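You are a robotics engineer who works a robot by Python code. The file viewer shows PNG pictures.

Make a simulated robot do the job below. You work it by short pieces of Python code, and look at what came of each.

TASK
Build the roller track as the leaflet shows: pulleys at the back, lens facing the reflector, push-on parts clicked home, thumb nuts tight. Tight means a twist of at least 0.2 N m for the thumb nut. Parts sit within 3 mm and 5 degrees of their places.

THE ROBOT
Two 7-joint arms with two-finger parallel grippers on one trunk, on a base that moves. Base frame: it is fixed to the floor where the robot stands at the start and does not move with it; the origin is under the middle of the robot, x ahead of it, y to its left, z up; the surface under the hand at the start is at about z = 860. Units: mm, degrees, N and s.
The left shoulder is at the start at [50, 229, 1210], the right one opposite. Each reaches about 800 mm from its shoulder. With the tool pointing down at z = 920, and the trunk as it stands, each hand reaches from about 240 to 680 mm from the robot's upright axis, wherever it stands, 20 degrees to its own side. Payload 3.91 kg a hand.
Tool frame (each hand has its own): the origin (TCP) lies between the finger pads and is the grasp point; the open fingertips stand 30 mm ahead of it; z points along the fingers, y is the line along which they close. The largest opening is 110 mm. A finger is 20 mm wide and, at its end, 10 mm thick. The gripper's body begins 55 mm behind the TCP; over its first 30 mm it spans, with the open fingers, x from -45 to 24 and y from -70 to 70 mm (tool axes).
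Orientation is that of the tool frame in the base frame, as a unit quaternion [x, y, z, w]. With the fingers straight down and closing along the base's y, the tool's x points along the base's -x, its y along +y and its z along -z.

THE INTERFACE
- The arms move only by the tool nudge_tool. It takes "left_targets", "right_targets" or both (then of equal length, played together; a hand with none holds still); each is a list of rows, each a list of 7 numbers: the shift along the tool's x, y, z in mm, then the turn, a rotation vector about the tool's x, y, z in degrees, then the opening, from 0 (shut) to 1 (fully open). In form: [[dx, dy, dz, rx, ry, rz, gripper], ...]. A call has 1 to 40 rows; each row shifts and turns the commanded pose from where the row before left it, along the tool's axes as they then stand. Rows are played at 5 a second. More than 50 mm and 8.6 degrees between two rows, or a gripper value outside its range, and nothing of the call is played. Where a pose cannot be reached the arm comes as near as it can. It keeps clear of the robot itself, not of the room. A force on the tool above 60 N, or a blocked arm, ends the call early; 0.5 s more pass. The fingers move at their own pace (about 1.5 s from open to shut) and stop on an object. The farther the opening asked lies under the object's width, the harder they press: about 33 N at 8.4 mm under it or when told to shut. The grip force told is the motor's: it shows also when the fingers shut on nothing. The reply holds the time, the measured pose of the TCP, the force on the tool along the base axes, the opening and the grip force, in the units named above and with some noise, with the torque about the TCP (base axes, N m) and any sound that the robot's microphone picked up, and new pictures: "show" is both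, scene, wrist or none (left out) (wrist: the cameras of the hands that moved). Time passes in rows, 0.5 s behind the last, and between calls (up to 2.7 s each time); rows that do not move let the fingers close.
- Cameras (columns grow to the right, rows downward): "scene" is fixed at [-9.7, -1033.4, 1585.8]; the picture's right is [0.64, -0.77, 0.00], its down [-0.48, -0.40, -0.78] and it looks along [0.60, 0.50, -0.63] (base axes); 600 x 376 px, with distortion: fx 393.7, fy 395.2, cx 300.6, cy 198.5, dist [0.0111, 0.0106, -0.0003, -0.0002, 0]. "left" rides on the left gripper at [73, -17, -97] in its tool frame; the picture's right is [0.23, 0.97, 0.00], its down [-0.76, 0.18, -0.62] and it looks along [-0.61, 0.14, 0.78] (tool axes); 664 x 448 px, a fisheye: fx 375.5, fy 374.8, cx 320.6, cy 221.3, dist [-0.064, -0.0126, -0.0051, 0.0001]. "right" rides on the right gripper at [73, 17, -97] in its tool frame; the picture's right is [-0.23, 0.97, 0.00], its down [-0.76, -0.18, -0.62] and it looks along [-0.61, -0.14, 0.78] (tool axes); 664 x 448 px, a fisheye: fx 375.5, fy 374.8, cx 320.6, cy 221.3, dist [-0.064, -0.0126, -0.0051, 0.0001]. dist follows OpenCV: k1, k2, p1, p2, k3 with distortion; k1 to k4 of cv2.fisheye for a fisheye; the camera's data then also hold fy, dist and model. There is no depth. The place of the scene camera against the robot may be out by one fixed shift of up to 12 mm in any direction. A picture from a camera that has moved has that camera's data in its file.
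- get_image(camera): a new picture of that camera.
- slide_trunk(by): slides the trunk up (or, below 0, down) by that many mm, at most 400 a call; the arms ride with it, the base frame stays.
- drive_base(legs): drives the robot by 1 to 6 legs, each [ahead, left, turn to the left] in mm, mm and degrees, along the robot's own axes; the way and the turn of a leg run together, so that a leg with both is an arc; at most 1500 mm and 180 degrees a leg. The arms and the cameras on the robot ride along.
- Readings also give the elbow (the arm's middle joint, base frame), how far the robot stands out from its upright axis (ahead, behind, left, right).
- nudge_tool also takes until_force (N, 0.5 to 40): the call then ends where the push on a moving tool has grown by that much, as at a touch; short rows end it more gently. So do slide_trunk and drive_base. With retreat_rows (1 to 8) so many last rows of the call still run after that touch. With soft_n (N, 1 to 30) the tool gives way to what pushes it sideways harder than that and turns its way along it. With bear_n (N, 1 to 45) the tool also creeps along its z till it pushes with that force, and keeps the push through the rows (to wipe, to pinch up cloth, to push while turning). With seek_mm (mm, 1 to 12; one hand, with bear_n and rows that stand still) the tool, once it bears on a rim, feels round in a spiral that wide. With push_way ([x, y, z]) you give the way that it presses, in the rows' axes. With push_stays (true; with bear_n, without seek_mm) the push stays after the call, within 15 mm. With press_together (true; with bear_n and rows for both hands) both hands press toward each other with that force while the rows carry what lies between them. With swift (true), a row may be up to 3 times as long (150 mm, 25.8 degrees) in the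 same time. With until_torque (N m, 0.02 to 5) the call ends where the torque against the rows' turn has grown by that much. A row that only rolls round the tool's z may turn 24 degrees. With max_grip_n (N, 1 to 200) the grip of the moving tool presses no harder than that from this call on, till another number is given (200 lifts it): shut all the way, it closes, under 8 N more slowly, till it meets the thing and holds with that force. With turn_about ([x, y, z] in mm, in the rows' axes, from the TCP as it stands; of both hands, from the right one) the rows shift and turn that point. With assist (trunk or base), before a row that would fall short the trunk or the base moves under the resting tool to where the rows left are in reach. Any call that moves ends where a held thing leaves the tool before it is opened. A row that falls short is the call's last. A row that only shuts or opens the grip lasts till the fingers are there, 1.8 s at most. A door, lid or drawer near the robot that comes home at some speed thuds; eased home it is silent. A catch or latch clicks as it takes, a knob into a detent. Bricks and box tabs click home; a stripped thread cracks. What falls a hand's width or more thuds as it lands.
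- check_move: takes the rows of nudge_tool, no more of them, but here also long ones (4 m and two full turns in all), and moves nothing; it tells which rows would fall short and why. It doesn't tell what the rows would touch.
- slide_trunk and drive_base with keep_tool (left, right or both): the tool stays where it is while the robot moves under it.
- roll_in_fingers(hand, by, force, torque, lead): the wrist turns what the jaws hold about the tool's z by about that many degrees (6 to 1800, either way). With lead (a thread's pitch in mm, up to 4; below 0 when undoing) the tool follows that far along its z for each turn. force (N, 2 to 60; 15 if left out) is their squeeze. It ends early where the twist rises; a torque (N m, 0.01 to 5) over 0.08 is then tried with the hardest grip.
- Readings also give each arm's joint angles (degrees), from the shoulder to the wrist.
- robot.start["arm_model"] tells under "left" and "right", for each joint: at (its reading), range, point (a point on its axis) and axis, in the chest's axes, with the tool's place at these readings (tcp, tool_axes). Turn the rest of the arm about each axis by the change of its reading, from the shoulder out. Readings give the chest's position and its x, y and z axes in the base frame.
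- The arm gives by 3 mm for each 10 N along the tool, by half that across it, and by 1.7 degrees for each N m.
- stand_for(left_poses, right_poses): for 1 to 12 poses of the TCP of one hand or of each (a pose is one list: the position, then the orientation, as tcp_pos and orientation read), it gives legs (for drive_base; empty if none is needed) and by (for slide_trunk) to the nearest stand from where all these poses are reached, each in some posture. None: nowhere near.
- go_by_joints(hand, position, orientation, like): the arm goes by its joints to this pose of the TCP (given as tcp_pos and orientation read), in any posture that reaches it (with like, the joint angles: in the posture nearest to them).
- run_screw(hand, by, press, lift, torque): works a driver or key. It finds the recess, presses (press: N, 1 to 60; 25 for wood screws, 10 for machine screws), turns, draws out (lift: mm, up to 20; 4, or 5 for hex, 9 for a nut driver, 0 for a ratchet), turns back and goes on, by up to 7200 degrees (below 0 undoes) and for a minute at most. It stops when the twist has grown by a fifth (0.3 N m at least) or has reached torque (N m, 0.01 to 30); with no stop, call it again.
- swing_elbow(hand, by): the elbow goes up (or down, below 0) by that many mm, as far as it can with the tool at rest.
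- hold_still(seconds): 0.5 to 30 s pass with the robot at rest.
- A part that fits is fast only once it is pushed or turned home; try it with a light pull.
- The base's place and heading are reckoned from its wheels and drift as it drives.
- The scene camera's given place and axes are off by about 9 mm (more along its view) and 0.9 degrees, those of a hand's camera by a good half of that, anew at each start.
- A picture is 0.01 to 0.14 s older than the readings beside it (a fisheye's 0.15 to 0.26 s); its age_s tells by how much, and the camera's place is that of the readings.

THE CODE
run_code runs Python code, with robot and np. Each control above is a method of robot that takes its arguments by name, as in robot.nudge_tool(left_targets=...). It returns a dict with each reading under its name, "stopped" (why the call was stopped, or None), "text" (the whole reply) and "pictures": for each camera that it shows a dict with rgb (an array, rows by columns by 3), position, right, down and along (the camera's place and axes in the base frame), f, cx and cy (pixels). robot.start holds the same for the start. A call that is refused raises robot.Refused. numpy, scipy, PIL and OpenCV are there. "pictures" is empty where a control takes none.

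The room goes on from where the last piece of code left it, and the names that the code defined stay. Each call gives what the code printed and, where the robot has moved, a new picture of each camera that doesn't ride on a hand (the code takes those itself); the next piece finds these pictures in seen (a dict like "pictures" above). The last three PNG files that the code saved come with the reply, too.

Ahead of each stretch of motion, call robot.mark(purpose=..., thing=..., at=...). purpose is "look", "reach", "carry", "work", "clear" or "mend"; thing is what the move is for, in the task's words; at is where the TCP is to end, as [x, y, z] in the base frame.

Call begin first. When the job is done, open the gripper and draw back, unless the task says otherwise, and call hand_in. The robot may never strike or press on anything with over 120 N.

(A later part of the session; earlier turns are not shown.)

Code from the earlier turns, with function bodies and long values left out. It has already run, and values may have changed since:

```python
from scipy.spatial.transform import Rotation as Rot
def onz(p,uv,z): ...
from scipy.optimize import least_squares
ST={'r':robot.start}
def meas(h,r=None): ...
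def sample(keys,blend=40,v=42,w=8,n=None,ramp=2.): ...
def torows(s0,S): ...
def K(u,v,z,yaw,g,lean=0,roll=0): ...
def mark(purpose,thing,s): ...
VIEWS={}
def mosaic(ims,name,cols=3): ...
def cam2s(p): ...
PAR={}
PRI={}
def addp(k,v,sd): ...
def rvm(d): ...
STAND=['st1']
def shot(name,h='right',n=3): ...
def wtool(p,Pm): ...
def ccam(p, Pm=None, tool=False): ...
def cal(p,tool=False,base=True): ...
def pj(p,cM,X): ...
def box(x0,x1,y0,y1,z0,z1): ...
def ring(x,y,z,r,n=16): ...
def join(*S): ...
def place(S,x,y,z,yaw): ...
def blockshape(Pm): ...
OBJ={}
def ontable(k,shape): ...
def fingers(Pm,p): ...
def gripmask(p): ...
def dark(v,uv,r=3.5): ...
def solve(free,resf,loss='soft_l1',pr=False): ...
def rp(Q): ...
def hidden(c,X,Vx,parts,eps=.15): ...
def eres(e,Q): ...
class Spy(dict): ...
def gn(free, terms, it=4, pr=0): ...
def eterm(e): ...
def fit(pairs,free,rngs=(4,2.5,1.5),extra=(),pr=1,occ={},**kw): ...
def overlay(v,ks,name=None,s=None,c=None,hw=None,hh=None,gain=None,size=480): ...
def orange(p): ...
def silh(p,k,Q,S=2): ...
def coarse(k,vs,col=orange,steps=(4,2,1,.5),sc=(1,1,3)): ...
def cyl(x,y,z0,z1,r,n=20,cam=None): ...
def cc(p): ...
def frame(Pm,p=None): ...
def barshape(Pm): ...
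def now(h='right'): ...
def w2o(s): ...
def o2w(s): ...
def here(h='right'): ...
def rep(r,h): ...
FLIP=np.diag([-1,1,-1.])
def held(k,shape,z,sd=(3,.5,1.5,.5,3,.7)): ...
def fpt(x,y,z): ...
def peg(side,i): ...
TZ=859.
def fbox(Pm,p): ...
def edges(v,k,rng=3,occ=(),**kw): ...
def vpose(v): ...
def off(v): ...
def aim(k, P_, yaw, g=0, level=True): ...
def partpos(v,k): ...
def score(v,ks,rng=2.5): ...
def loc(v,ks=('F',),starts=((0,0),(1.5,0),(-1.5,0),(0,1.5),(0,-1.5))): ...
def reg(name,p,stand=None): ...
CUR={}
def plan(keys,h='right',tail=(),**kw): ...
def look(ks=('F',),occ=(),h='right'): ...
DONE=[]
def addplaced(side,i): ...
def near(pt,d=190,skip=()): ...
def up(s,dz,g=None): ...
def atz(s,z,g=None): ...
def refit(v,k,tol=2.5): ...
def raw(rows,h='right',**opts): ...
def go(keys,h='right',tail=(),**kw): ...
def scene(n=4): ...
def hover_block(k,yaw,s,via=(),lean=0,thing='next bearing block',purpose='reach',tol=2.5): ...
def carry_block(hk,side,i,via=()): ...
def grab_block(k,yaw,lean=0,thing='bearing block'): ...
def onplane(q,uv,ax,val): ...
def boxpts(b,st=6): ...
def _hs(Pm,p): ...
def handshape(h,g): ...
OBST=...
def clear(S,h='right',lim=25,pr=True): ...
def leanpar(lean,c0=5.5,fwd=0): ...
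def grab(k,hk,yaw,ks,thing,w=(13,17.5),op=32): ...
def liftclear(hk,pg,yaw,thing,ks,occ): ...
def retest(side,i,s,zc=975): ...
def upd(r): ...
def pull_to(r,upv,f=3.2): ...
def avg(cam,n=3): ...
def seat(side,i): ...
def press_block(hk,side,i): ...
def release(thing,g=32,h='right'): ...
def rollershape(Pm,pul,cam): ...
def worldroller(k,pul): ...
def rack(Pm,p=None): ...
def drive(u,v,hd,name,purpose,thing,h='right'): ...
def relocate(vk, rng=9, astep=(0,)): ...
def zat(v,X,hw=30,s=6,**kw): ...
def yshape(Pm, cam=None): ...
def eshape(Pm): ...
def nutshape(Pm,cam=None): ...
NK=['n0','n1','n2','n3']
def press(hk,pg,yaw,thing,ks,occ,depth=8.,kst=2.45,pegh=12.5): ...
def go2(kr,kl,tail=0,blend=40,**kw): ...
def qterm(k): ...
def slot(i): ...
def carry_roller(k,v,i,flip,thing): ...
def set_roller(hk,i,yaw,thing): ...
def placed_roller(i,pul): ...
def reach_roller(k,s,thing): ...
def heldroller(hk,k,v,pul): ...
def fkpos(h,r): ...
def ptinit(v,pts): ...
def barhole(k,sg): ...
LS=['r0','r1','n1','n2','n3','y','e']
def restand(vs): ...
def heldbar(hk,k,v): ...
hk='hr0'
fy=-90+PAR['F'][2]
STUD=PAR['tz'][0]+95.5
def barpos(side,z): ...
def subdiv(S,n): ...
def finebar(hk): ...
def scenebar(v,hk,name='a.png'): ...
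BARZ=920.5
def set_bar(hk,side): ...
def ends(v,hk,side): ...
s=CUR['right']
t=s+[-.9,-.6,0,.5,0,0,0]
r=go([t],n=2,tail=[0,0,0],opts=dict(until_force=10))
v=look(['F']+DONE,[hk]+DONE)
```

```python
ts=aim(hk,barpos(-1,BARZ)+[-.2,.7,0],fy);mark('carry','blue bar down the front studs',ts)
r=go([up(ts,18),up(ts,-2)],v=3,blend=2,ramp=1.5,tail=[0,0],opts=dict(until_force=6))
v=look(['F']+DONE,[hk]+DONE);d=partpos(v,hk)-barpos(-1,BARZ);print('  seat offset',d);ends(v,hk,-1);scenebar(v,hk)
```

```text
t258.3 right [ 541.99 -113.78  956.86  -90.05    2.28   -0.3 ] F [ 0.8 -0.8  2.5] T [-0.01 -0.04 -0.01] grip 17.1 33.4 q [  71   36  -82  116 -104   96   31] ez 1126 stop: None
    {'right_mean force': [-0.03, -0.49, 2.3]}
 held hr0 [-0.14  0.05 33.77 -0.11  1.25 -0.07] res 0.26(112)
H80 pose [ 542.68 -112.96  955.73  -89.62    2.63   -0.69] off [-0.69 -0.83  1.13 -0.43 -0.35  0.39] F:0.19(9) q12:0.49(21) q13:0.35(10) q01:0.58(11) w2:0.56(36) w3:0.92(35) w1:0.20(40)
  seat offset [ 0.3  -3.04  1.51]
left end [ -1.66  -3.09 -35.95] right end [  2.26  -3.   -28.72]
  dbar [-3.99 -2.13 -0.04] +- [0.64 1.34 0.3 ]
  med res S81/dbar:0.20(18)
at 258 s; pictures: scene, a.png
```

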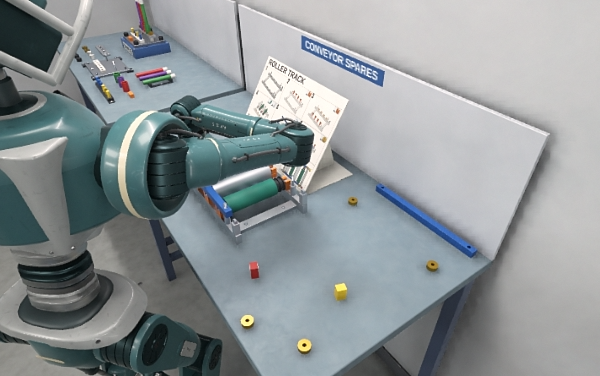

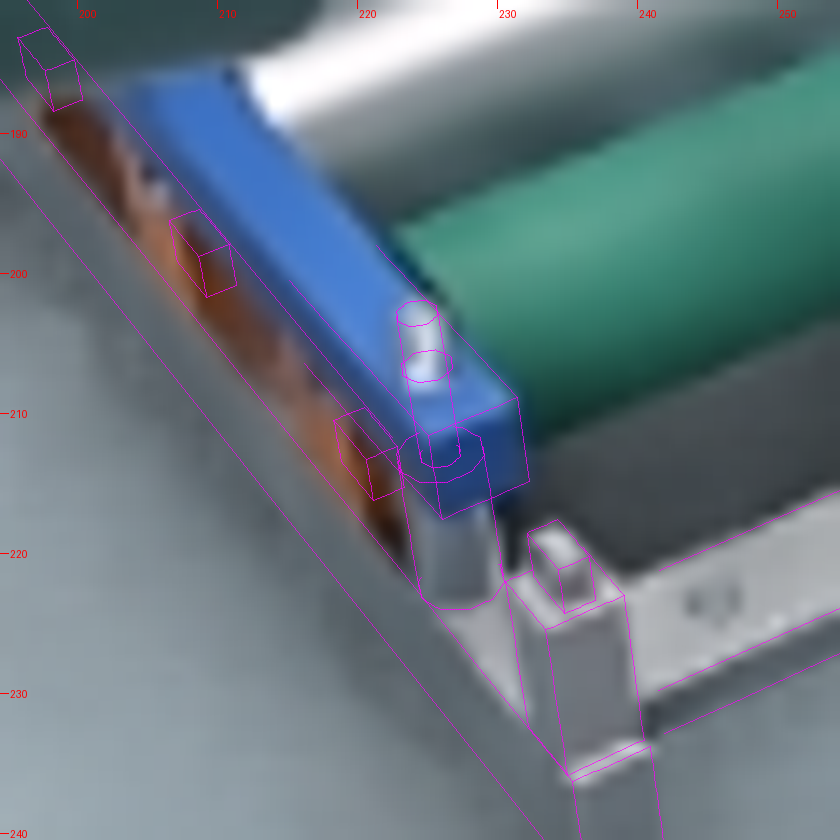

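```python
def restand(vs):
    tgt={v:vpose(v) for v in vs};st=STAND[0];x0=PAR[st].copy()
    def f(x):
        PAR[st]=x;return np.concatenate([(o2w(cam2s(VIEWS[v]))-tgt[v])[[0,1,3]]*[1,1,2] for v in vs])
    x=least_squares(f,x0).x;PAR[st]=x0;old={v:wtool(p,PAR) for v,p in VIEWS.items() if p['stand']==st and p['h']!='scene'};PAR[st]=x
    for v,(t,R_) in old.items():
        PAR['v'+v]=np.zeros(6);t2,R2_=wtool(VIEWS[v],PAR);PAR['v'+v]=np.r_[t-t2,np.degrees(Rot.from_matrix(R2_.T@R_).as_rotvec())]
    print(st,x)
restand(['H71','H72','H73','H77','H79']);loc(v,['F']+DONE);CUR['right']=vpose(v);print(partpos(v,hk)-barpos(-1,BARZ))
s=release('blue bar',30)
def placed_bar(side):
    k='B%d'%(side>0);addp(k,[*barpos(side,BARZ),fy],[1,1,1,.3]);OBJ[k]=lambda Pm,p=None:place(subdiv(barshape(Pm),3),*Pm[k]);DONE.append(k)
placed_bar(-1)
OBST['wall']=box(1017,1100,-735,500,800,1215)[0]
b=PAR['r1'];g=K(964.5,b[1],897.5,b[2],72,0,7);hv=g+[-8,0,45,0,0,0,0];mark('reach','far blue bar',g)
ks=[atz(s,1015),K(700,-310,1020,-90,50,0,2),K(900,-520,1000,b[2],72,0,7),hv];clear(sample([s]+ks,blend=45));clear(g)
print(robot.check_move(right_targets=torows(s,ks+[g]))['text'])
go(ks,tail=[72,72],blend=45);v=look(LS);overlay(v,LS,'a.png',s=2,c=(332,160),hw=332,hh=160);print(fkpos('right',VIEWS[v]['r'])-vpose(v)[:3])
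```

```text
st3 [ 6.86 -1.12 -0.23]
H80 pose [ 542.94 -109.65  954.7   -90.4     2.53   -0.62] off [ 0.2  -1.7   2.16  0.15 -0.25  0.31] F:0.57(8) q12:0.26(20) q13:0.22(10) q01:1.32(8) w2:0.29(82) w3:0.36(33) w1:0.20(80)
[0.58 0.33 0.47]
t259.3 right [ 543.09 -111.45  956.79  -90.25    2.29   -0.35] F [ 0.5  0.3 -0.6] T [-0.01  0.02  0.01] grip 30.6 0.1 q [  71   36  -82  116 -104   96   31] ez 1126 stop: None
    {'right_mean force': [-0.05, -0.01, -0.28]}
{('fing', 'wall'): 8.5, ('body', 'wall'): 10.6}
{('fing', 'wall'): 0.5, ('fing', 'table'): 3.1, ('body', 'wall'): 2.6, ('wrist', 'wall'): 21.0}
every row is in reach
t263.6 right [ 956.78 -531.14  940.18  -89.51   -0.44    7.19] F [ 0.   0.2 -0.4] T [-0.02  0.03 -0.02] grip 70.9 0.0 q [ 68  78 -78  51 -88  72 -76] ez 1183 stop: None
    {'right_mean force': [0.15, -0.03, -0.25]}
H82 pose [ 956.86 -530.96  940.18  -89.45   -0.43    7.19] off [-0.08 -0.18 -0.01 -0.05 -0.02  0.  ] r1:0.20(39) y:0.12(22)
[ 0.49 -0.18 -0.07]
at 264 s; pictures: scene, a.png
```

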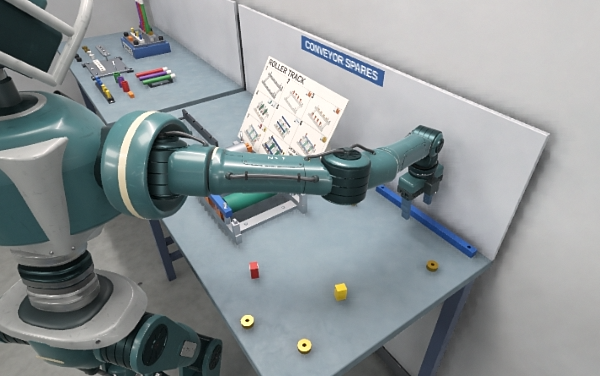

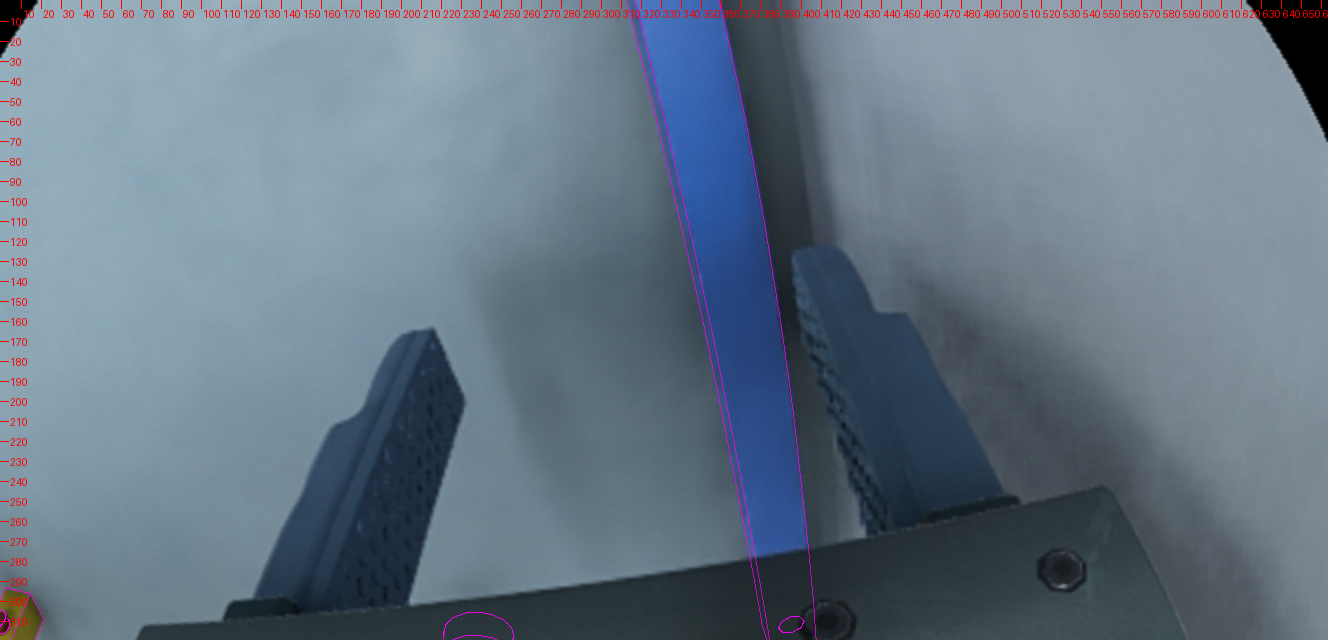

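```python
print('wall',onz(cal(v,base=False),[[393,30],[403,115]],TZ))
g=K(964.8,b[1],897.5,b[2],72,0,7);mark('reach','far blue bar: one finger behind it',g)
r=go([up(g,15),g],v=5,blend=4,tail=[72,72],opts=dict(until_force=4))
v=look(LS);overlay(v,LS,'a.png',s=2,c=(332,160),hw=332,hh=160);print(vpose(v)-g,fkpos('right',VIEWS[v]['r'])-vpose(v)[:3])
sv0=scene(8)
```

```text
wall [[1017.44 -493.99  859.  ]
 [1015.34 -542.4   859.  ]]
t266.4 right [ 963.95 -530.28  896.72  -90.04    0.22    7.12] F [ 1.   0.6 -0.4] T [0.01 0.02 0.  ] grip 70.9 0.0 q [ 63  73 -79  43 -86  67 -79] ez 1166 stop: None
    {'right_mean force': [-0.07, 0.23, -0.5]}
H83 pose [ 964.39 -530.26  896.82  -89.97    0.23    7.13] off [-0.44 -0.02 -0.1  -0.07 -0.02 -0.01] r1:0.18(29) y:0.07(2)
[-0.41  0.53 -0.68 -0.15  0.23  0.13  0.  ] [ 0.32 -0.84  1.16]
at 266 s; pictures: scene, a.png
```

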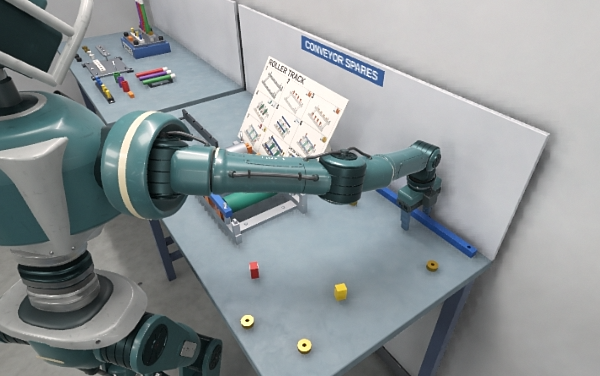

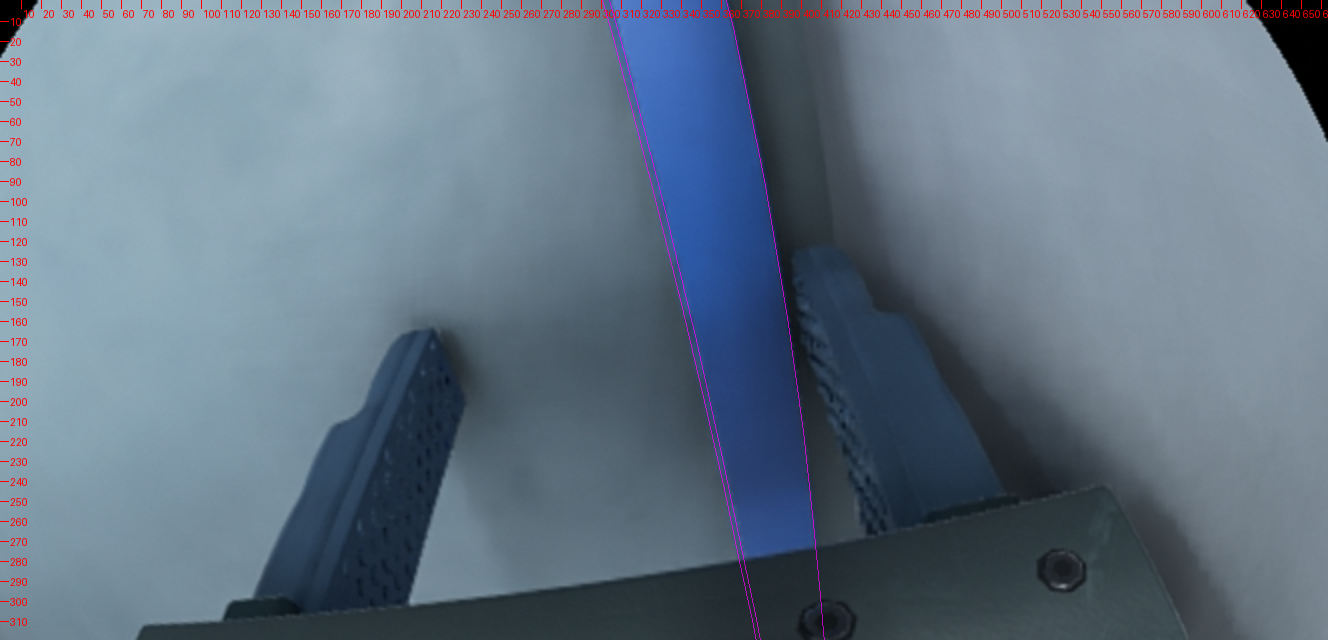

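```python
g=K(946,b[1],893.5,b[2],26);mark('work','slide the far blue bar forward into the grip',g)
ks=[K(957,b[1],896,b[2],62,0,6),g];clear(sample([CUR['right']]+ks,n=10,blend=4))
r=go(ks,n=10,blend=4,tail=[26,26])
addp('r1b',[950,b[1],b[2]],[10,3,5]);OBJ['r1b']=lambda Pm,p=None:place(subdiv(barshape(Pm),6),*Pm['r1b'][:2],Pm['tz'][0],Pm['r1b'][2])
v=look(());sv=scene(8);fit([(v,'r1b'),(sv,'r1b')],['r1b'],(6,3,1.5))
overlay(v,['r1b','y'],'a.png',s=2,c=(332,160),hw=332,hh=160);overlay(sv,['r1b'],'b.png',s=8,c=(420,225),hw=65,hh=50);
```

```text
{('fing', 'wall'): 2.4, ('fing', 'table'): 2.3, ('body', 'wall'): 3.7, ('wrist', 'wall'): 22.1}
t268.9 right [ 945.86 -532.18  894.87  -90.03   -0.29    0.23] F [-0.2  0.6 -0.8] T [-0.   -0.02 -0.01] grip 27.5 0.3 q [ 63  72 -79  40 -84  74 -81] ez 1163 stop: None
    {'right_mean force': [-0.03, 0.16, 0.3]}
  r1b [ 950.45 -533.19  -90.62] +- [0.04 0.85 0.05]
  med res H85/r1b:0.31(120) S86/r1b:0.11(108)
at 269 s; pictures: scene, a.png, b.png
```

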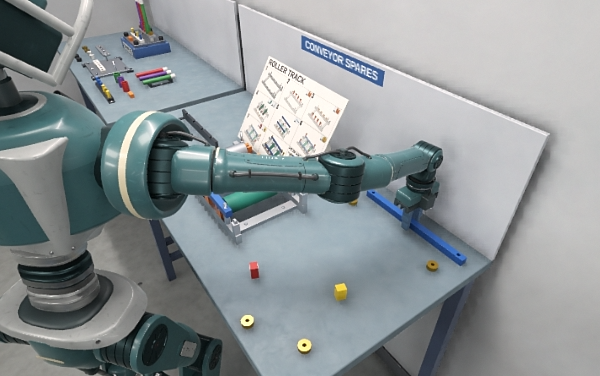

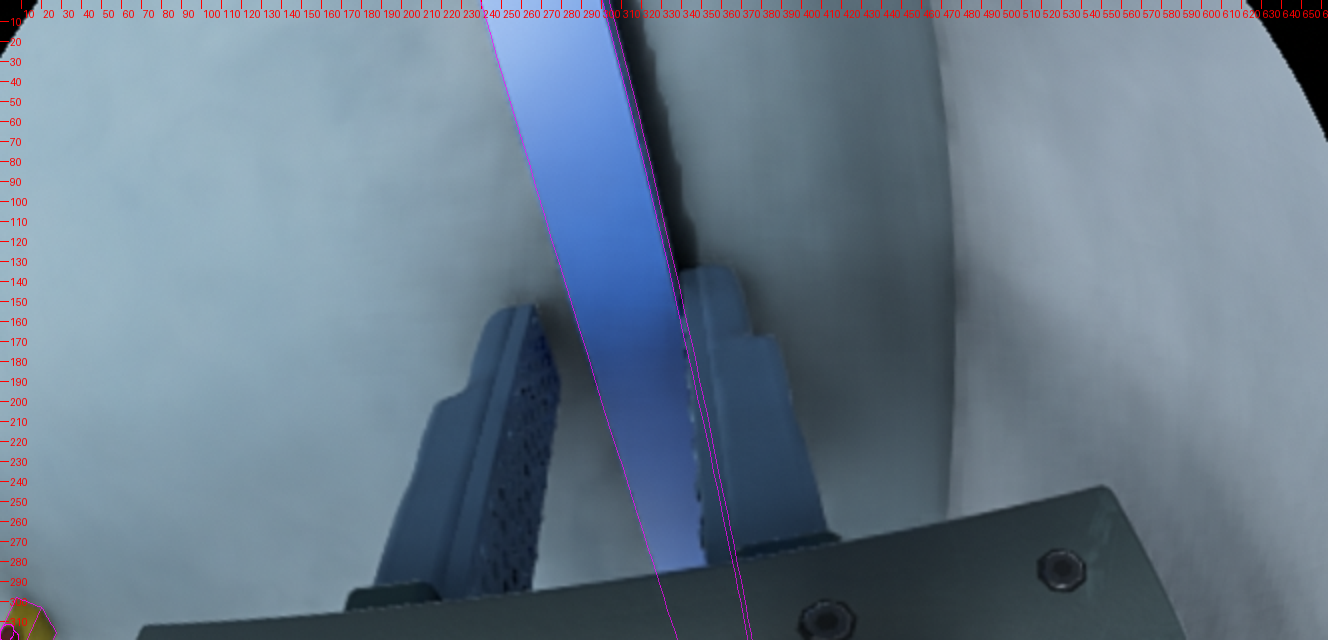

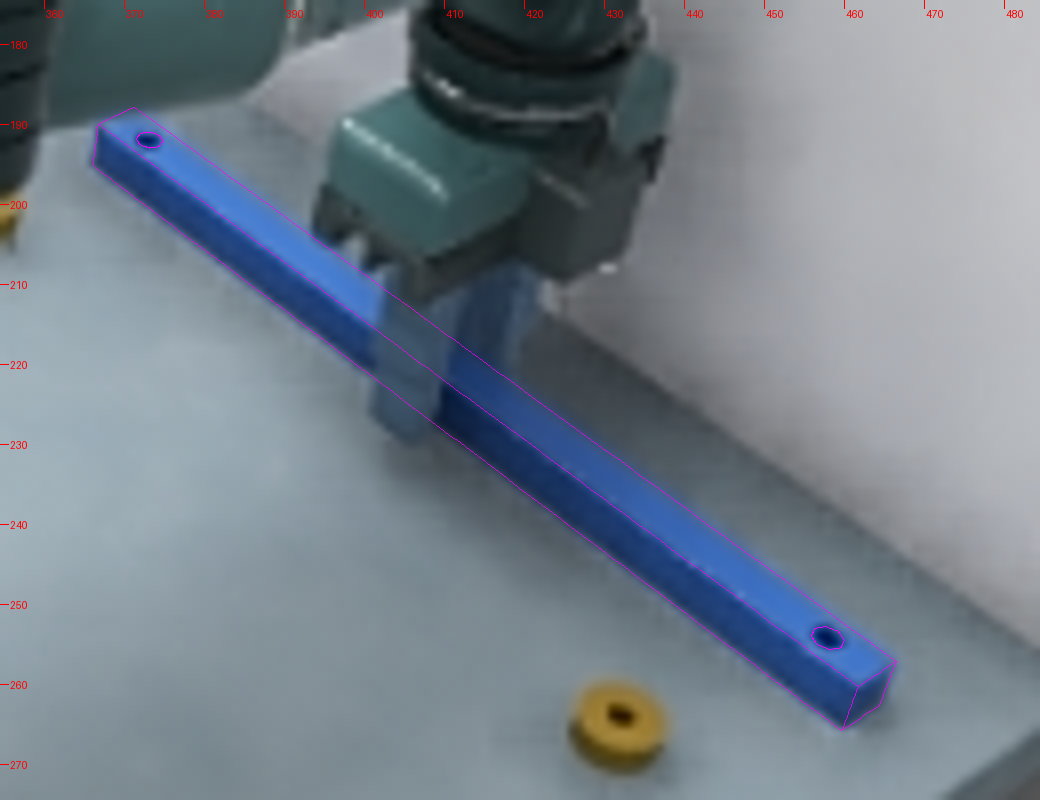

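```python
r=raw([[0]*7]);assert 15<r['right_grip_width']<19.5
v=look(());sv=scene(10)
def holes(sv,k):
    p=VIEWS[sv];out=[]
    for sg in (-1,1):
        uv=dark(sv,pj(p,ccam(p),barhole(k,sg)[None])[0],2.6);out.append(onz(cal(sv,base=False),[uv],TZ+19.5)[0])
    return np.array(out)
PAR['r1b'][0]=946;PRI['r1b'][0][0]=946
h0=holes('S0','r1');h0b=holes(sv0,'r1');h1=holes(sv,'r1b');print(h0,h0b,h1,sep='\n')
addp('r1s',PAR['r1'],[10,10,5]);OBJ['r1s']=lambda Pm,p=None:place(subdiv(barshape(Pm),6),*Pm['r1s'][:2],Pm['tz'][0],Pm['r1s'][2])
PRI['r1b'][1][1]=10
fit([(sv0,'r1s')],['r1s'],(2,1.5),step=1);fit([(sv,'r1b')],['r1b'],(2,1.5),step=1)
print(PAR['r1']+PAR['r1b']-PAR['r1s'])
for vv in ('H71','H72','H82','H83','H85',v):
    print(vv,'cam',o2w(cam2s(VIEWS[vv]))[:4],'tcp',o2w(meas('right',VIEWS[vv]['r']))[:3],'fk',fkpos('right',VIEWS[vv]['r']),'vis',vpose(vv)[:3])
```

```text
t269.7 right [ 945.78 -532.4   894.98  -90.05   -0.28    0.22] F [-0.   0.4 -0.2] T [ 0.    0.02 -0.02] grip 17.4 32.8 q [ 63  72 -79  40 -84  74 -81] ez 1163 stop: None
    {'right_mean force': [0.08, -0.01, -0.12]}
[[ 990.28 -381.42  878.5 ]
 [ 991.53 -681.74  878.5 ]]
[[1001.22 -368.43  878.5 ]
 [ 991.64 -681.75  878.5 ]]
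[[ 934.11 -387.87  878.5 ]
 [ 945.07 -683.73  878.5 ]]
  r1s [ 990.85 -531.94  -89.88] +- [0.18 0.45 0.1 ]
  med res S84/r1s:0.13(347)
  r1b [ 945.43 -533.48  -90.03] +- [0.16 0.41 0.09]
  med res S88/r1b:0.08(368)
[ 945.5  -532.32  -89.96]
H71 cam [ 747.82 -523.85  977.95  -86.66] tcp [ 747.53 -524.85  978.4 ] fk [ 749.6  -525.13  978.45] vis [ 748.11 -525.57  977.45]
H72 cam [ 751.17 -523.54  892.57  -86.66] tcp [ 751.64 -525.14  893.3 ] fk [ 752.88 -523.46  893.11] vis [ 751.97 -524.45  892.78]
H82 cam [ 956.78 -531.14  940.18  -89.51] tcp [ 957.9  -529.64  940.4 ] fk [ 957.36 -531.14  940.12] vis [ 956.86 -530.96  940.18]
H83 cam [ 963.95 -530.28  896.72  -90.04] tcp [ 964.93 -531.65  897.6 ] fk [ 964.71 -531.1   897.98] vis [ 964.39 -530.26  896.82]
H85 cam [ 945.86 -532.18  894.87  -90.03] tcp [ 947.03 -532.35  894.1 ] fk [ 945.66 -532.39  894.59] vis [ 945.86 -532.18  894.87]
H87 cam [ 945.78 -532.4   894.98  -90.05] tcp [ 946.96 -532.47  894.2 ] fk [ 945.66 -532.39  894.59] vis [ 945.78 -532.4   894.98]
at 270 s; pictures: scene
```

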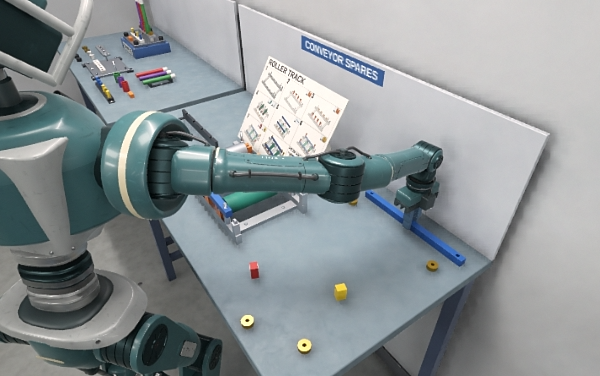

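```python
hk='hr1';held(hk,barshape,35.3);addp(hk,[.2,0,35.3,0,-.25,0],[.01,.3,.5,.3,.2,.3]);finebar(hk);LS.remove('r1')
CUR['right']=vpose(v)+[0,-.4,-.5,0,0,0,0];s=CUR['right']
t1=aim(hk,barpos(1,STUD+9),fy);mark('carry','blue bar to the back studs',t1)
ks=[s+[-4,0,50,0,0,0,0],K(770,-470,1020,-90,0),K(750,-330,1022,fy,0),atz(t1,1022),t1];ks=[up(k,0,0) for k in ks];clear(sample([s]+ks,blend=30))
r=go(ks,tail=[0,0,0],blend=30,v=36);assert r['right_grip_width']>15
v=look(['F']+DONE,[hk]+DONE);ends(v,hk,1);overlay(v,[hk,'F']+DONE,'b.png',s=2,c=(332,160),hw=332,hh=160);
```

```text
{('fing', 'table'): 15.6, ('body', 'wall'): 15.2}
t274.2 right [ 749.68 -111.42  997.88  -90.06   -0.13   -0.16] F [ 0.4 -0.8 -1.4] T [ 0.03  0.01 -0.04] grip 17.4 32.5 q [  76   43  -73   86 -101   96   -8] ez 1161 stop: None
    {'right_mean force': [0.28, 0.03, -1.8]}
 held hr1 [ 0.2  -0.03 35.66 -0.28 -0.33  0.03] res 0.26(115)
H89 pose [ 750.15 -111.22  997.45  -90.02   -0.11    0.09] off [-0.47 -0.2   0.43 -0.04 -0.02 -0.25] F:0.38(22) q11:0.28(44) q02:0.33(1) q03:0.18(6) w2:0.42(68) w3:0.57(31) w1:0.20(119) w0:0.84(26) B0:0.15(105)
left end [-0.54  1.78  6.85] right end [0.84 1.77 8.04]
at 274 s; pictures: scene, b.png
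```

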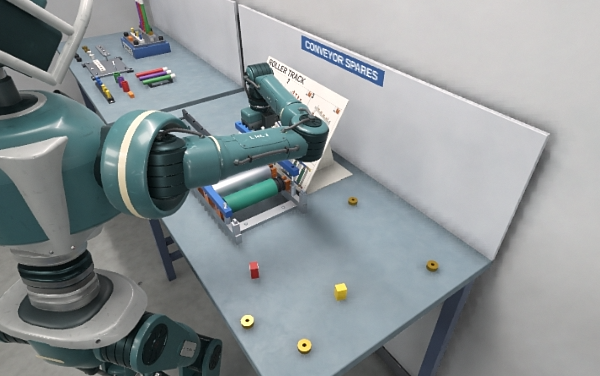

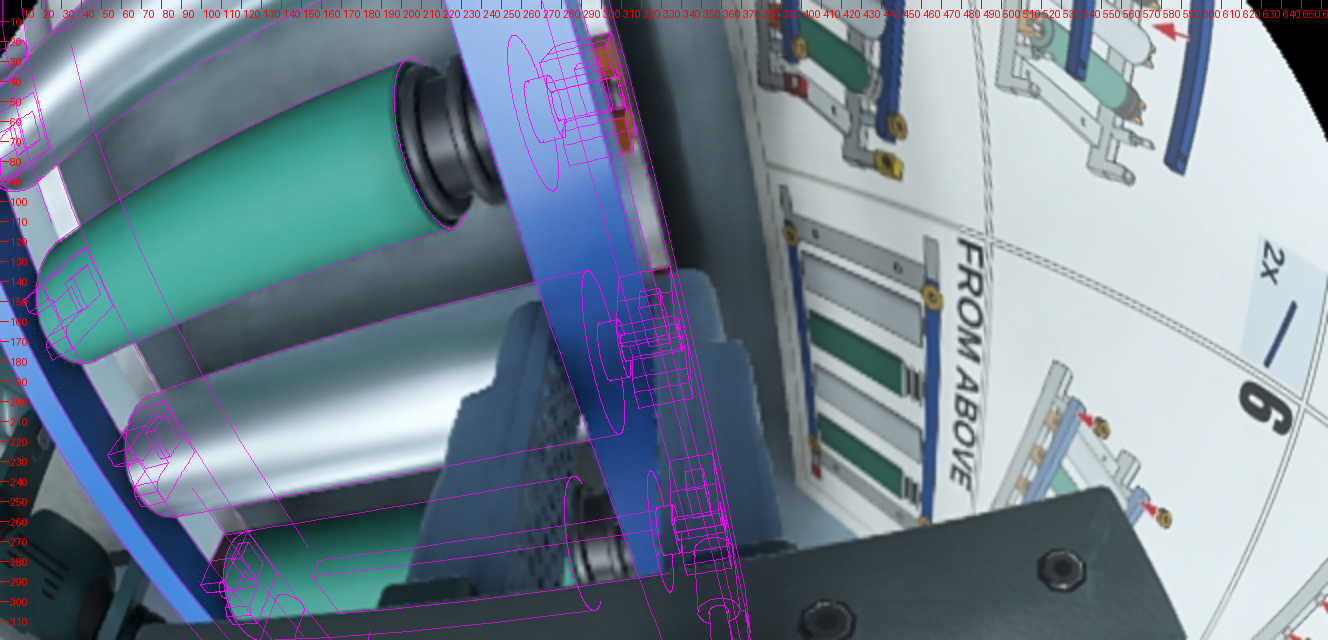

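```python
ts=aim(hk,barpos(1,BARZ)+[0,.5,0],fy+PAR[hk][5]);mark('carry','blue bar down the back studs',ts)
r=go([up(ts,STUD-BARZ+2.5)],n=3,tail=[0,0],opts=dict(until_force=4))
v=look(['F']+DONE,[hk]+DONE);d=ends(v,hk,1)
ks=[up(ts,-2)] if np.abs(d[:,:2]-[0,.5]).max()<.5 else [atz(ts,CUR['right'][2]-1),up(ts,-2)]
r=go(ks,v=2.6,blend=.5,ramp=2,tail=[0,0],opts=dict(until_force=4))
v=look(['F']+DONE,[hk]+DONE);d=ends(v,hk,1);print(partpos(v,hk)-barpos(1,BARZ))
```

```text
t275.4 right [ 751.02 -113.32  993.27  -90.57   -0.17   -0.29] F [ 0.3  1.3 -1.9] T [-0.02 -0.01  0.02] grip 17.4 33.2 q [  75   43  -73   86 -101   95   -7] ez 1159 stop: None
    {'right_mean force': [0.31, -0.05, -1.73]}
 held hr1 [ 0.2  -0.04 35.69 -0.27 -0.33  0.04] res 0.25(115)
H90 pose [ 750.61 -112.73  993.11  -90.55   -0.15   -0.02] off [ 0.41 -0.6   0.17 -0.02 -0.02 -0.28] F:0.38(22) q11:0.25(43) q03:0.23(6) w2:0.28(68) w3:0.73(27) w1:0.21(118) w0:0.32(24) B0:0.16(97)
left end [1.26 0.29 2.61] right end [-0.2   0.3   3.54]
t277.4 right [ 749.99 -113.07  982.09  -90.36   -0.64   -0.65] F [ 1.   3.  -2.6] T [ 0.08 -0.05 -0.12] grip 17.4 33.0 q [  74   44  -74   86 -101   94   -8] ez 1153 stop: stopped in row 8 (right hand): the force on the tool changed by as much as was asked; the commanded pose now lies on the row's line, as far along as the tool got
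    {'stopped in row 8 (right hand)': "the force on the tool changed by as much as was asked; the commanded pose now lies on the row's line, as far along as the tool got"}
 held hr1 [ 0.2  -0.01 35.76 -0.35 -0.34  0.05] res 0.23(112)
H91 pose [ 749.59 -112.63  981.48  -90.2    -0.58   -0.36] off [ 0.4  -0.44  0.6  -0.16 -0.06 -0.28] F:0.50(18) q11:0.26(45) q03:0.13(7) w2:0.37(68) w3:0.65(26) w1:0.18(122) w0:0.24(21) B0:0.16(81)
left end [-0.84  0.66 -7.98] right end [-0.51  0.66 -9.25]
[-0.67  0.66 25.23]
at 277 s; pictures: scene
```

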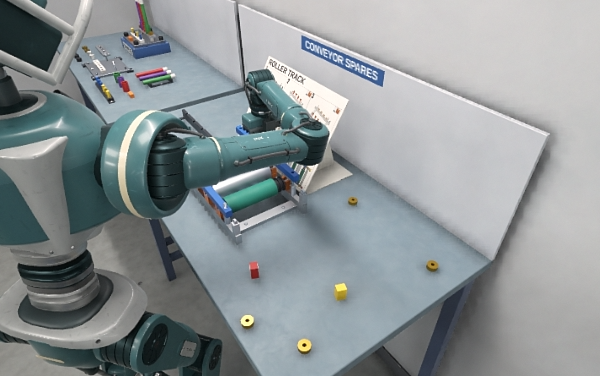

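```python
ts=aim(hk,barpos(1,BARZ)+[-.3,1.3,0],fy+.05);mark('carry','blue bar down the back studs',ts)
r=go([up(ts,21),up(ts,-2)],v=3.2,blend=1,ramp=1.5,tail=[0,0],opts=dict(until_force=7))
v=look(['F']+DONE,[hk]+DONE);d=ends(v,hk,1);print(partpos(v,hk)-barpos(1,BARZ))
mosaic([zat('H8',[*PAR['n3'],872],36,6),zat('H13',[*PAR['n3'],872],36,6),zat('H18',[*PAR['n2'],872],36,6),zat('H2',[*fpt(104,150,0)[:2],935],60,4),zat('H25',[*fpt(-104,150,0)[:2],935],60,4),zat('H77',[*fpt(104,-150,0)[:2],935],30,8)],'a.png')
```

```text
t279.3 right [ 751.2  -113.52  974.9   -90.21   -0.37   -0.22] F [-0.1  0.9  0.7] T [0.01 0.   0.02] grip 17.4 32.8 q [  73   43  -74   85 -102   93   -8] ez 1152 stop: stopped in row 7 (right hand): the force on the tool changed by as much as was asked; the commanded pose now lies on the row's line, as far along as the tool got
    {'stopped in row 7 (right hand)': "the force on the tool changed by as much as was asked; the commanded pose now lies on the row's line, as far along as the tool got"}
 held hr1 [ 0.2  -0.03 35.73 -0.4  -0.35  0.1 ] res 0.25(115)
H92 pose [ 749.6  -112.31  974.47  -90.1    -0.28    0.01] off [ 1.59 -1.21  0.43 -0.1  -0.09 -0.22] F:0.42(21) q11:0.27(43) q03:0.13(8) w2:0.25(66) w3:0.65(24) w1:0.21(115) w0:0.21(19) B0:0.15(68)
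left end [ -0.72   0.79 -15.78] right end [ -0.18   0.79 -15.42]
[-0.45  0.79 18.24]
at 279 s; pictures: scene, a.png
```

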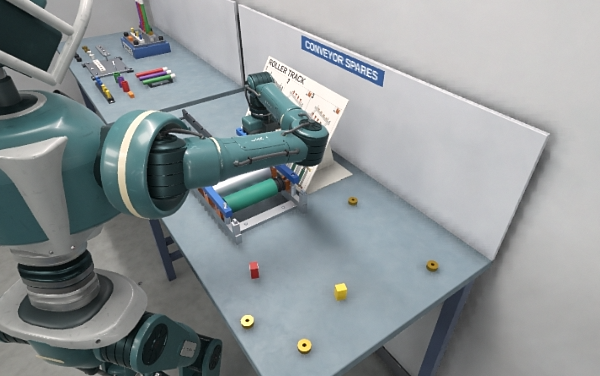

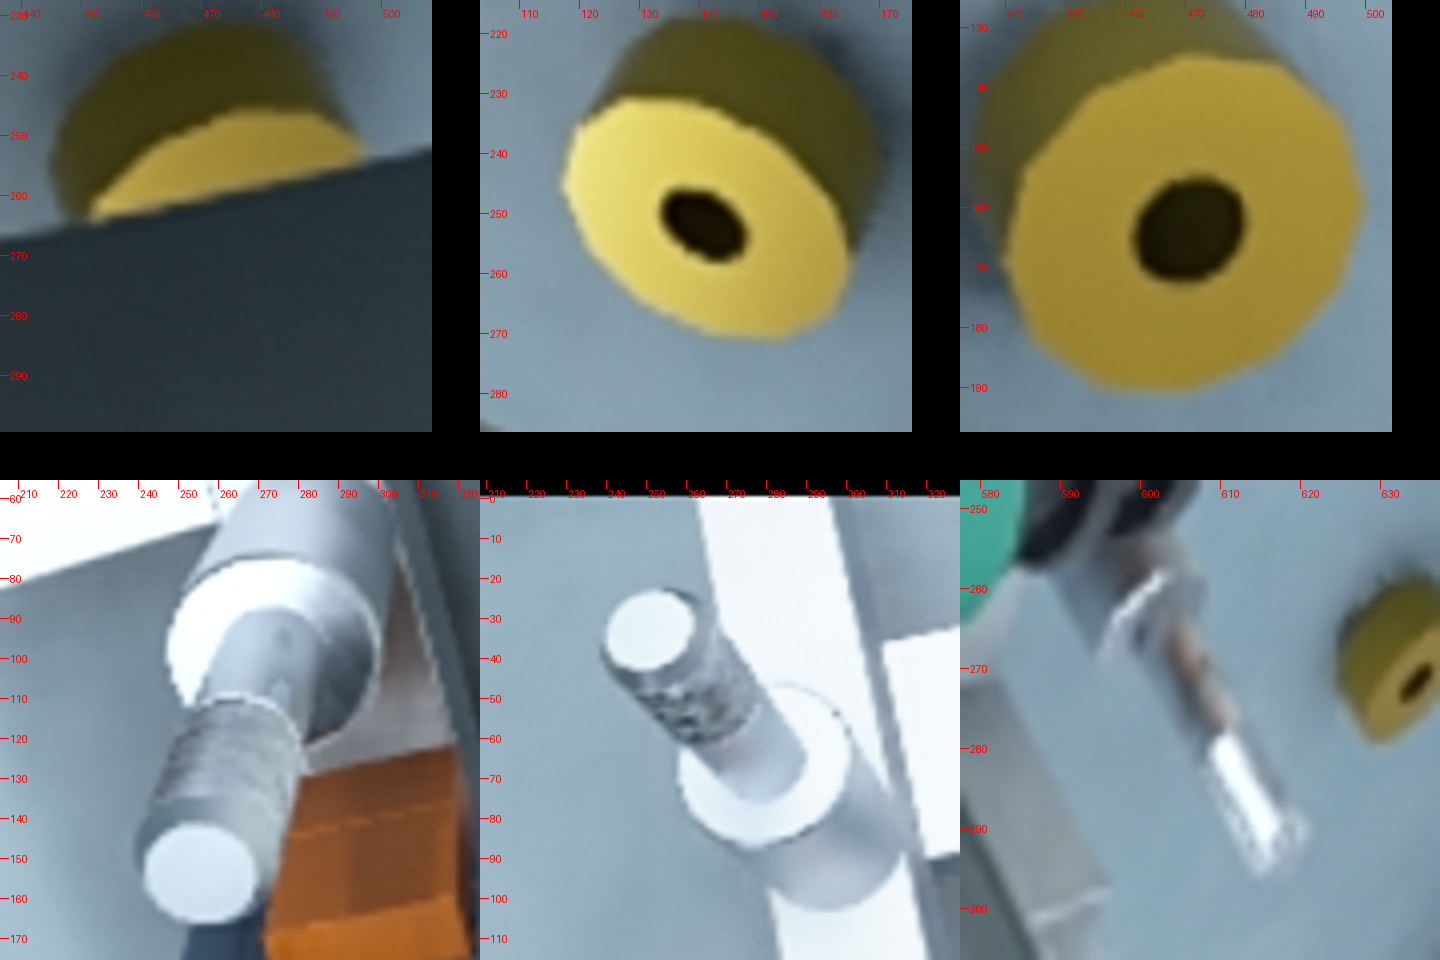

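```python
ts=aim(hk,barpos(1,BARZ)+[.25,.5,0],fy+.05);s=CUR['right']
r=go([atz(ts,s[2]+.3),up(ts,-2)],v=2.6,blend=.3,ramp=2.5,tail=[0,0],opts=dict(until_force=7))
v=look(['F']+DONE,[hk]+DONE);d=ends(v,hk,1);print(partpos(v,hk)-barpos(1,BARZ))
```

```text
t280.8 right [ 751.7  -113.57  974.8   -90.25   -0.36   -0.2 ] F [-0.3  1.1  0.3] T [-0.   -0.02 -0.01] grip 17.4 33.0 q [  73   43  -74   85 -102   93   -8] ez 1152 stop: stopped in row 5 (right hand): the force on the tool changed by as much as was asked; the commanded pose now lies on the row's line, as far along as the tool got
    {'stopped in row 5 (right hand)': "the force on the tool changed by as much as was asked; the commanded pose now lies on the row's line, as far along as the tool got"}
 held hr1 [ 0.2  -0.1  35.76 -0.32 -0.36  0.16] res 0.22(115)
H93 pose [ 750.12 -112.32  974.37  -90.15   -0.26   -0.03] off [ 1.59 -1.26  0.42 -0.1  -0.1  -0.17] F:0.43(20) q11:0.24(43) q03:0.07(8) w2:0.25(67) w3:0.61(24) w1:0.20(112) w0:0.30(21) B0:0.16(68)
left end [ -0.05   0.78 -15.98] right end [ -0.02   0.78 -15.47]
[-0.03  0.78 18.12]
at 281 s; pictures: scene
```

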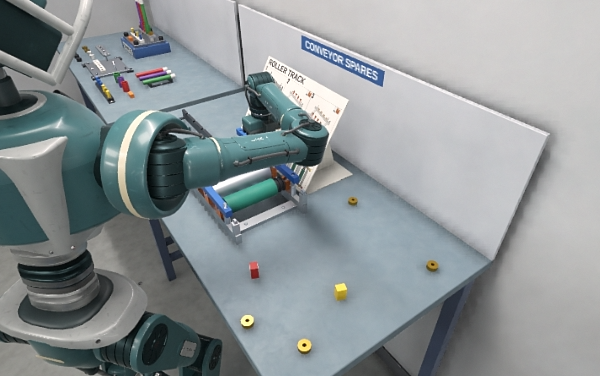

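```python
ts=aim(hk,barpos(1,BARZ)+[0,1.75,0],fy+.12);s=CUR['right']
r=go([atz(ts,s[2]+1.3)],n=1,tail=[0])
CUR['right']=atz(ts,s[2]+.5)
r=go([up(ts,-2.5)],v=2.6,ramp=2,tail=[0,0],opts=dict(until_force=7))
v=look(['F']+DONE,[hk]+DONE);d=ends(v,hk,1);print(partpos(v,hk)-barpos(1,BARZ))
```

```text
t281.2 right [ 750.66 -113.39  973.54  -90.4    -0.26   -0.23] F [-0.4  0.1 -0.5] T [ 0.04  0.   -0.03] grip 17.4 32.4 q [  73   43  -74   85 -102   93   -8] ez 1150 stop: None
t284.0 right [ 750.94 -112.65  956.    -90.32   -0.36    0.15] F [-0.1  0.4  1.6] T [-0.18 -0.01  0.  ] grip 17.4 33.1 q [  72   43  -75   85 -104   91   -8] ez 1146 stop: None
    {'right_mean force': [-0.22, -0.13, 2.72]}
 held hr1 [ 0.2  -0.04 35.79 -0.37 -0.32  0.08] res 0.17(115)
H94 pose [ 751.26 -111.57  955.5   -90.38   -0.16   -0.04] off [-0.32 -1.08  0.5   0.05 -0.2   0.19] F:1.17(14) q11:1.55(10) q02:0.08(1) q03:0.22(5) w2:0.21(76) w3:0.36(20) w1:0.16(133) w0:0.50(19) B0:0.29(42)
left end [  1.55   1.46 -35.03] right end [  0.79   1.47 -34.22]
[ 1.17  1.46 -0.78]
at 284 s; pictures: scene
```

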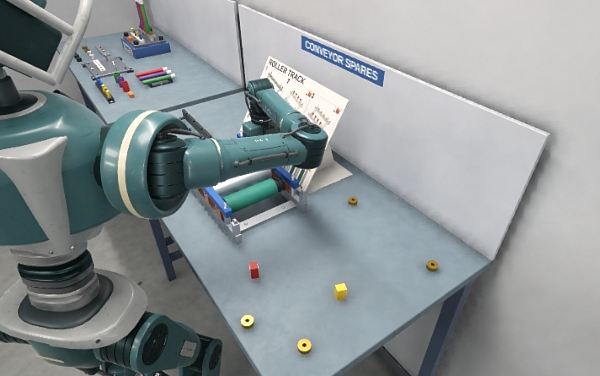

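```python
s=release('blue bar',30);placed_bar(1)
def nut12(Pm,cam=None,ph=0):
    R_,z1,r,z0=Pm['ndim'];a=np.radians(ph+15+30*np.arange(12));R_=R_/np.cos(np.pi/12)
    v=np.array([[R_*np.cos(t),R_*np.sin(t),z] for z in (z0,z1) for t in a]);e=[(i+o,(i+1)%12+o) for o in (0,12) for i in range(12)]
    return join((v,e,[list(range(24))]),ring(0,0,z1,r,10))
addp('ndim',[13,14.35,4,3.4],[.5,1,.5,1])
for k in NK:
    addp(k,[*PAR[k][:2],0],[3,3,30]);OBJ[k]=lambda Pm,p=None,k=k:place(nut12(Pm),*Pm[k][:2],Pm['tz'][0],Pm[k][2])
def phase(k,vs):
    best=None;x0=PAR[k].copy()
    for ph in (0,7.5,15,22.5):
        PAR[k]=np.r_[x0[:2],ph];fit([(vv,k) for vv in vs],[k],(2,1.5),pr=0);sc=sum(score(vv,[k]) for vv in vs)
        if best is None or sc>best[0]: best=(sc,PAR[k].copy())
    PAR[k]=best[1];print(k,PAR[k])
NVS={'n2':['R2','R8','H17','H18'],'n3':['H3','H4','H7','H12','H13','H71']}
for k in NVS: phase(k,NVS[k])
fit([(vv,k) for k in NVS for vv in NVS[k]],['ndim','n2','n3'],(2,1.5))
def nutyaw(k,y): return y+(PAR[k][2]-y+15)%30-15
n=PAR['n2'];g=K(n[0],n[1],TZ+33.5,nutyaw('n2',-8),42);mark('reach','first thumb nut',g)
ks=[atz(s,1012),K(780,-320,1015,-45,42),atz(g,1000),up(g,45)];clear(sample([s]+ks+[g],blend=40))
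go(ks,tail=[42,42],blend=40);v=look(['n2','n3','F']+DONE,DONE);overlay(v,['n2','n3','F'],'a.png',s=2,c=(332,160),hw=332,hh=160);
```

```text
t285.0 right [ 750.03 -112.09  953.54  -90.32   -0.27    0.08] F [0.3 0.6 0.3] T [ 0.01 -0.01 -0.04] grip 30.2 0.0 q [  72   43  -75   85 -104   91   -8] ez 1143 stop: None
    {'right_mean force': [0.22, -0.07, 2.04]}
n2 [ 884.79 -369.26   24.22]
n3 [ 877.67 -664.38   -0.19]
  ndim [13.14 13.97  4.21  3.11] +- [0.02 0.08 0.05 0.12]
  n2 [ 885.03 -369.24   24.97] +- [0.04 0.03 0.75]
  n3 [ 877.68 -664.76   -0.36] +- [0.05 0.09 1.3 ]
  med res R2/n2:0.21(20) R8/n2:0.20(118) H17/n2:0.28(77) H18/n2:0.17(92) H3/n3:0.15(60) H4/n3:0.33(30) H7/n3:0.15(61) H12/n3:0.26(63) H13/n3:0.64(70) H71/n3:0.31(26)
{('fing', 'table'): 3.5}
t288.5 right [ 884.58 -369.62  934.49   -5.21    0.18    0.12] F [-0.4  0.1 -0.3] T [ 0.    0.   -0.01] grip 42.8 0.0 q [  64   72  -71   75  -96   82 -131] ez 1172 stop: None
    {'right_mean force': [0.06, -0.03, 0.01]}
H95 pose [ 883.62 -369.83  934.25   -5.19    0.13    0.18] off [ 0.96  0.21  0.24 -0.02  0.04 -0.06] n2:0.16(84) n3:0.09(18)
at 289 s; pictures: scene, a.png
```

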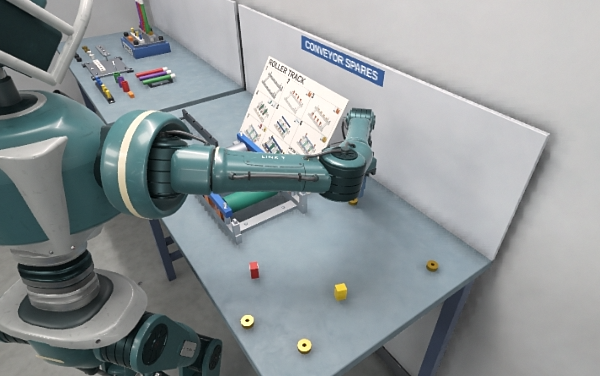

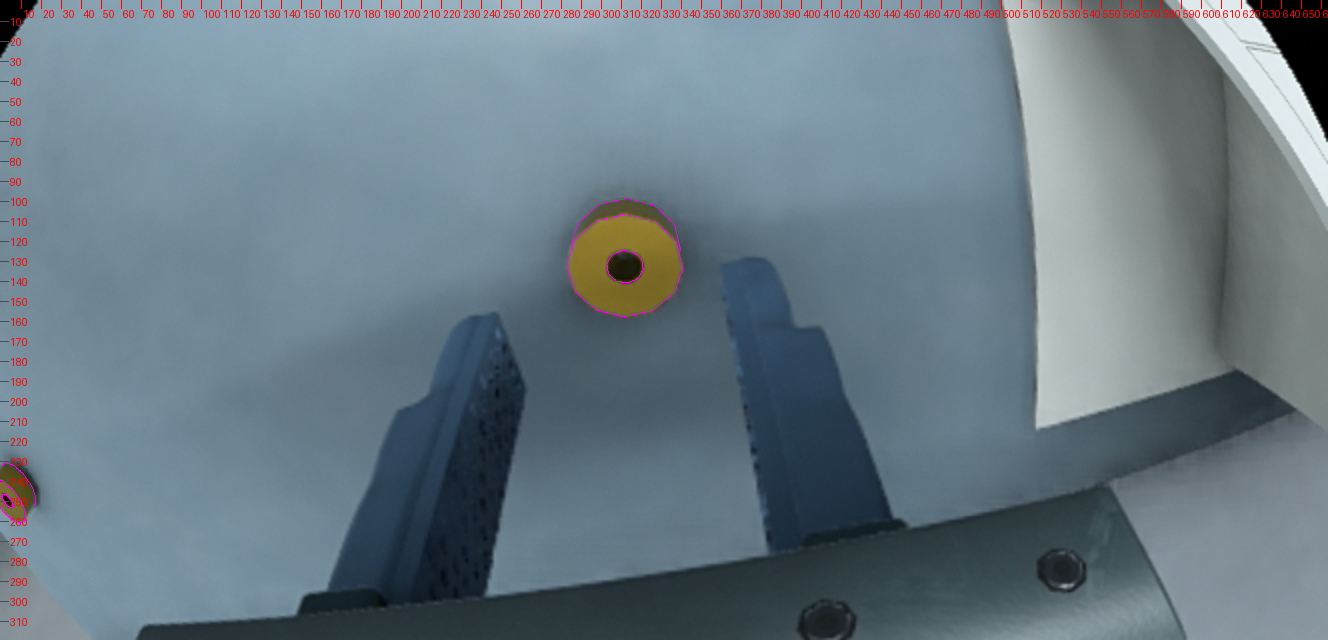

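```python
def grab_nut(k,ks,y):
    n=PAR[k];g=K(n[0],n[1],TZ+33.7,nutyaw(k,y),42)
    go([up(g,20),g],v=20,tail=[42,42]);v=look([k]+ks,DONE);refit(v,k)
    t,Rt=wtool(VIEWS[v],PAR);x=Rt.T@(np.r_[PAR[k][:2],TZ]-t);print('  in tool',x);assert np.linalg.norm(x[:2])<4
    if abs(x[0])>.6 or abs(x[2]-33.7)>1:
        g[:2]=PAR[k][:2];go([g],n=1,tail=[42,0]);x=np.array([0,0,33.7])
    else: raw([[0]*7])
    assert 22<ST['r']['right_grip_width']<28
    hk='h'+k;held(hk,nut12,x[2]);addp(hk,[x[0],0,x[2],0,0,0],[1,.3,.5,.3,.5,5]);return hk
def studpos(side,y): return np.r_[fpt(side*104,y,0)[:2],STUD]
def carry_nut(hk,side,y,yaw,via=()):
    sp=studpos(side,y);k='t%d%d'%(side>0,y>0);addp(k,[*sp,3.],[1,1,.1,.3]);OBJ[k]=lambda Pm,p=None:ring(*Pm[k],12)
    t1=aim(hk,sp+[0,0,34],yaw,level=False);s=CUR['right'];mark('carry','thumb nut to the %s %s stud'%('back' if side>0 else 'front','left' if y>0 else 'right'),t1)
    ks=[atz(s,1000,0)]+list(via)+[t1];clear(sample([s]+ks,blend=45))
    r=go(ks,tail=[0,0],blend=45);assert r['right_grip_width']>22
    v=look(['F','K']+DONE,[hk]+DONE);fit([(v,k)],[k],(3,1.5));print('  tip vs model',PAR[k][:3]-sp,'nut offset',partpos(v,hk)-PAR[k][:3])
    overlay(v,[hk,k]+DONE[-6:],'a.png',s=2,c=(332,160),hw=332,hh=160);overlay(v,[hk,k],'b.png',s=6,c=(300,150),hw=60,hh=70);return k
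hk=grab_nut('n2',['n3'],-8)
tk=carry_nut(hk,1,150,0,[K(765,-300,1030,-3,0)])
```

```text
t290.0 right [ 883.88 -369.22  894.67   -4.9     0.2     0.26] F [-0.1 -0.5  0. ] T [-0.02  0.    0.02] grip 42.8 0.0 q [  63   70  -76   72  -95   75 -132] ez 1162 stop: None
    {'right_mean force': [-0.13, 0.01, -0.04]}
H96 pose [ 884.53 -369.05  894.3    -4.91    0.21    0.27] off [-0.65 -0.17  0.37  0.01 -0.02 -0.  ] n2:0.13(111)
  n2 [ 885.04 -369.24   25.41] d [ 0.01 -0.    0.45] res 0.16(110)
  in tool [-0.39 -0.31 35.31]
t291.3 right [ 884.93 -369.65  892.08   -5.02   -0.07   -0.23] F [-0.5 -0.5  0.3] T [-0.02 -0.01 -0.03] grip 25.3 33.0 q [  62   70  -76   71  -95   76 -132] ez 1159 stop: None
    {'right_mean force': [-0.08, 0.06, 0.03]}
{('fing', 'table'): 13.8}
t295.0 right [ 751.36   36.42 1023.43    0.04   -0.31   -0.07] F [ 0.4  0.7 -0.9] T [ 0.02  0.05 -0.01] grip 25.3 33.0 q [  85   12  -77   43 -102   95 -108] ez 1193 stop: None
    {'right_mean force': [0.26, -0.16, -0.45]}
 held hn2 [-0.42 -0.16 33.52 -0.03  0.09  0.48] res 0.19(87)
H97 pose [ 750.14   37.71 1021.11    0.2    -0.06   -0.05] off [ 1.22 -1.28  2.32 -0.16 -0.25 -0.02] F:0.39(88) K:0.28(5) q11:0.46(7) q12:0.35(15) q13:0.24(12) q10:0.43(3) w2:0.23(61) w3:0.39(40) w1:0.74(55) w0:0.76(46) B1:0.17(267)
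  t11 [751.06  37.5  954.34   3.28] +- [0.25 0.2  0.1  0.15]
  med res H97/t11:0.46(9)
  tip vs model [0.22 0.23 0.  ] nut offset [-0.53  0.01 33.24]
at 295 s; pictures: scene, a.png, b.png
```

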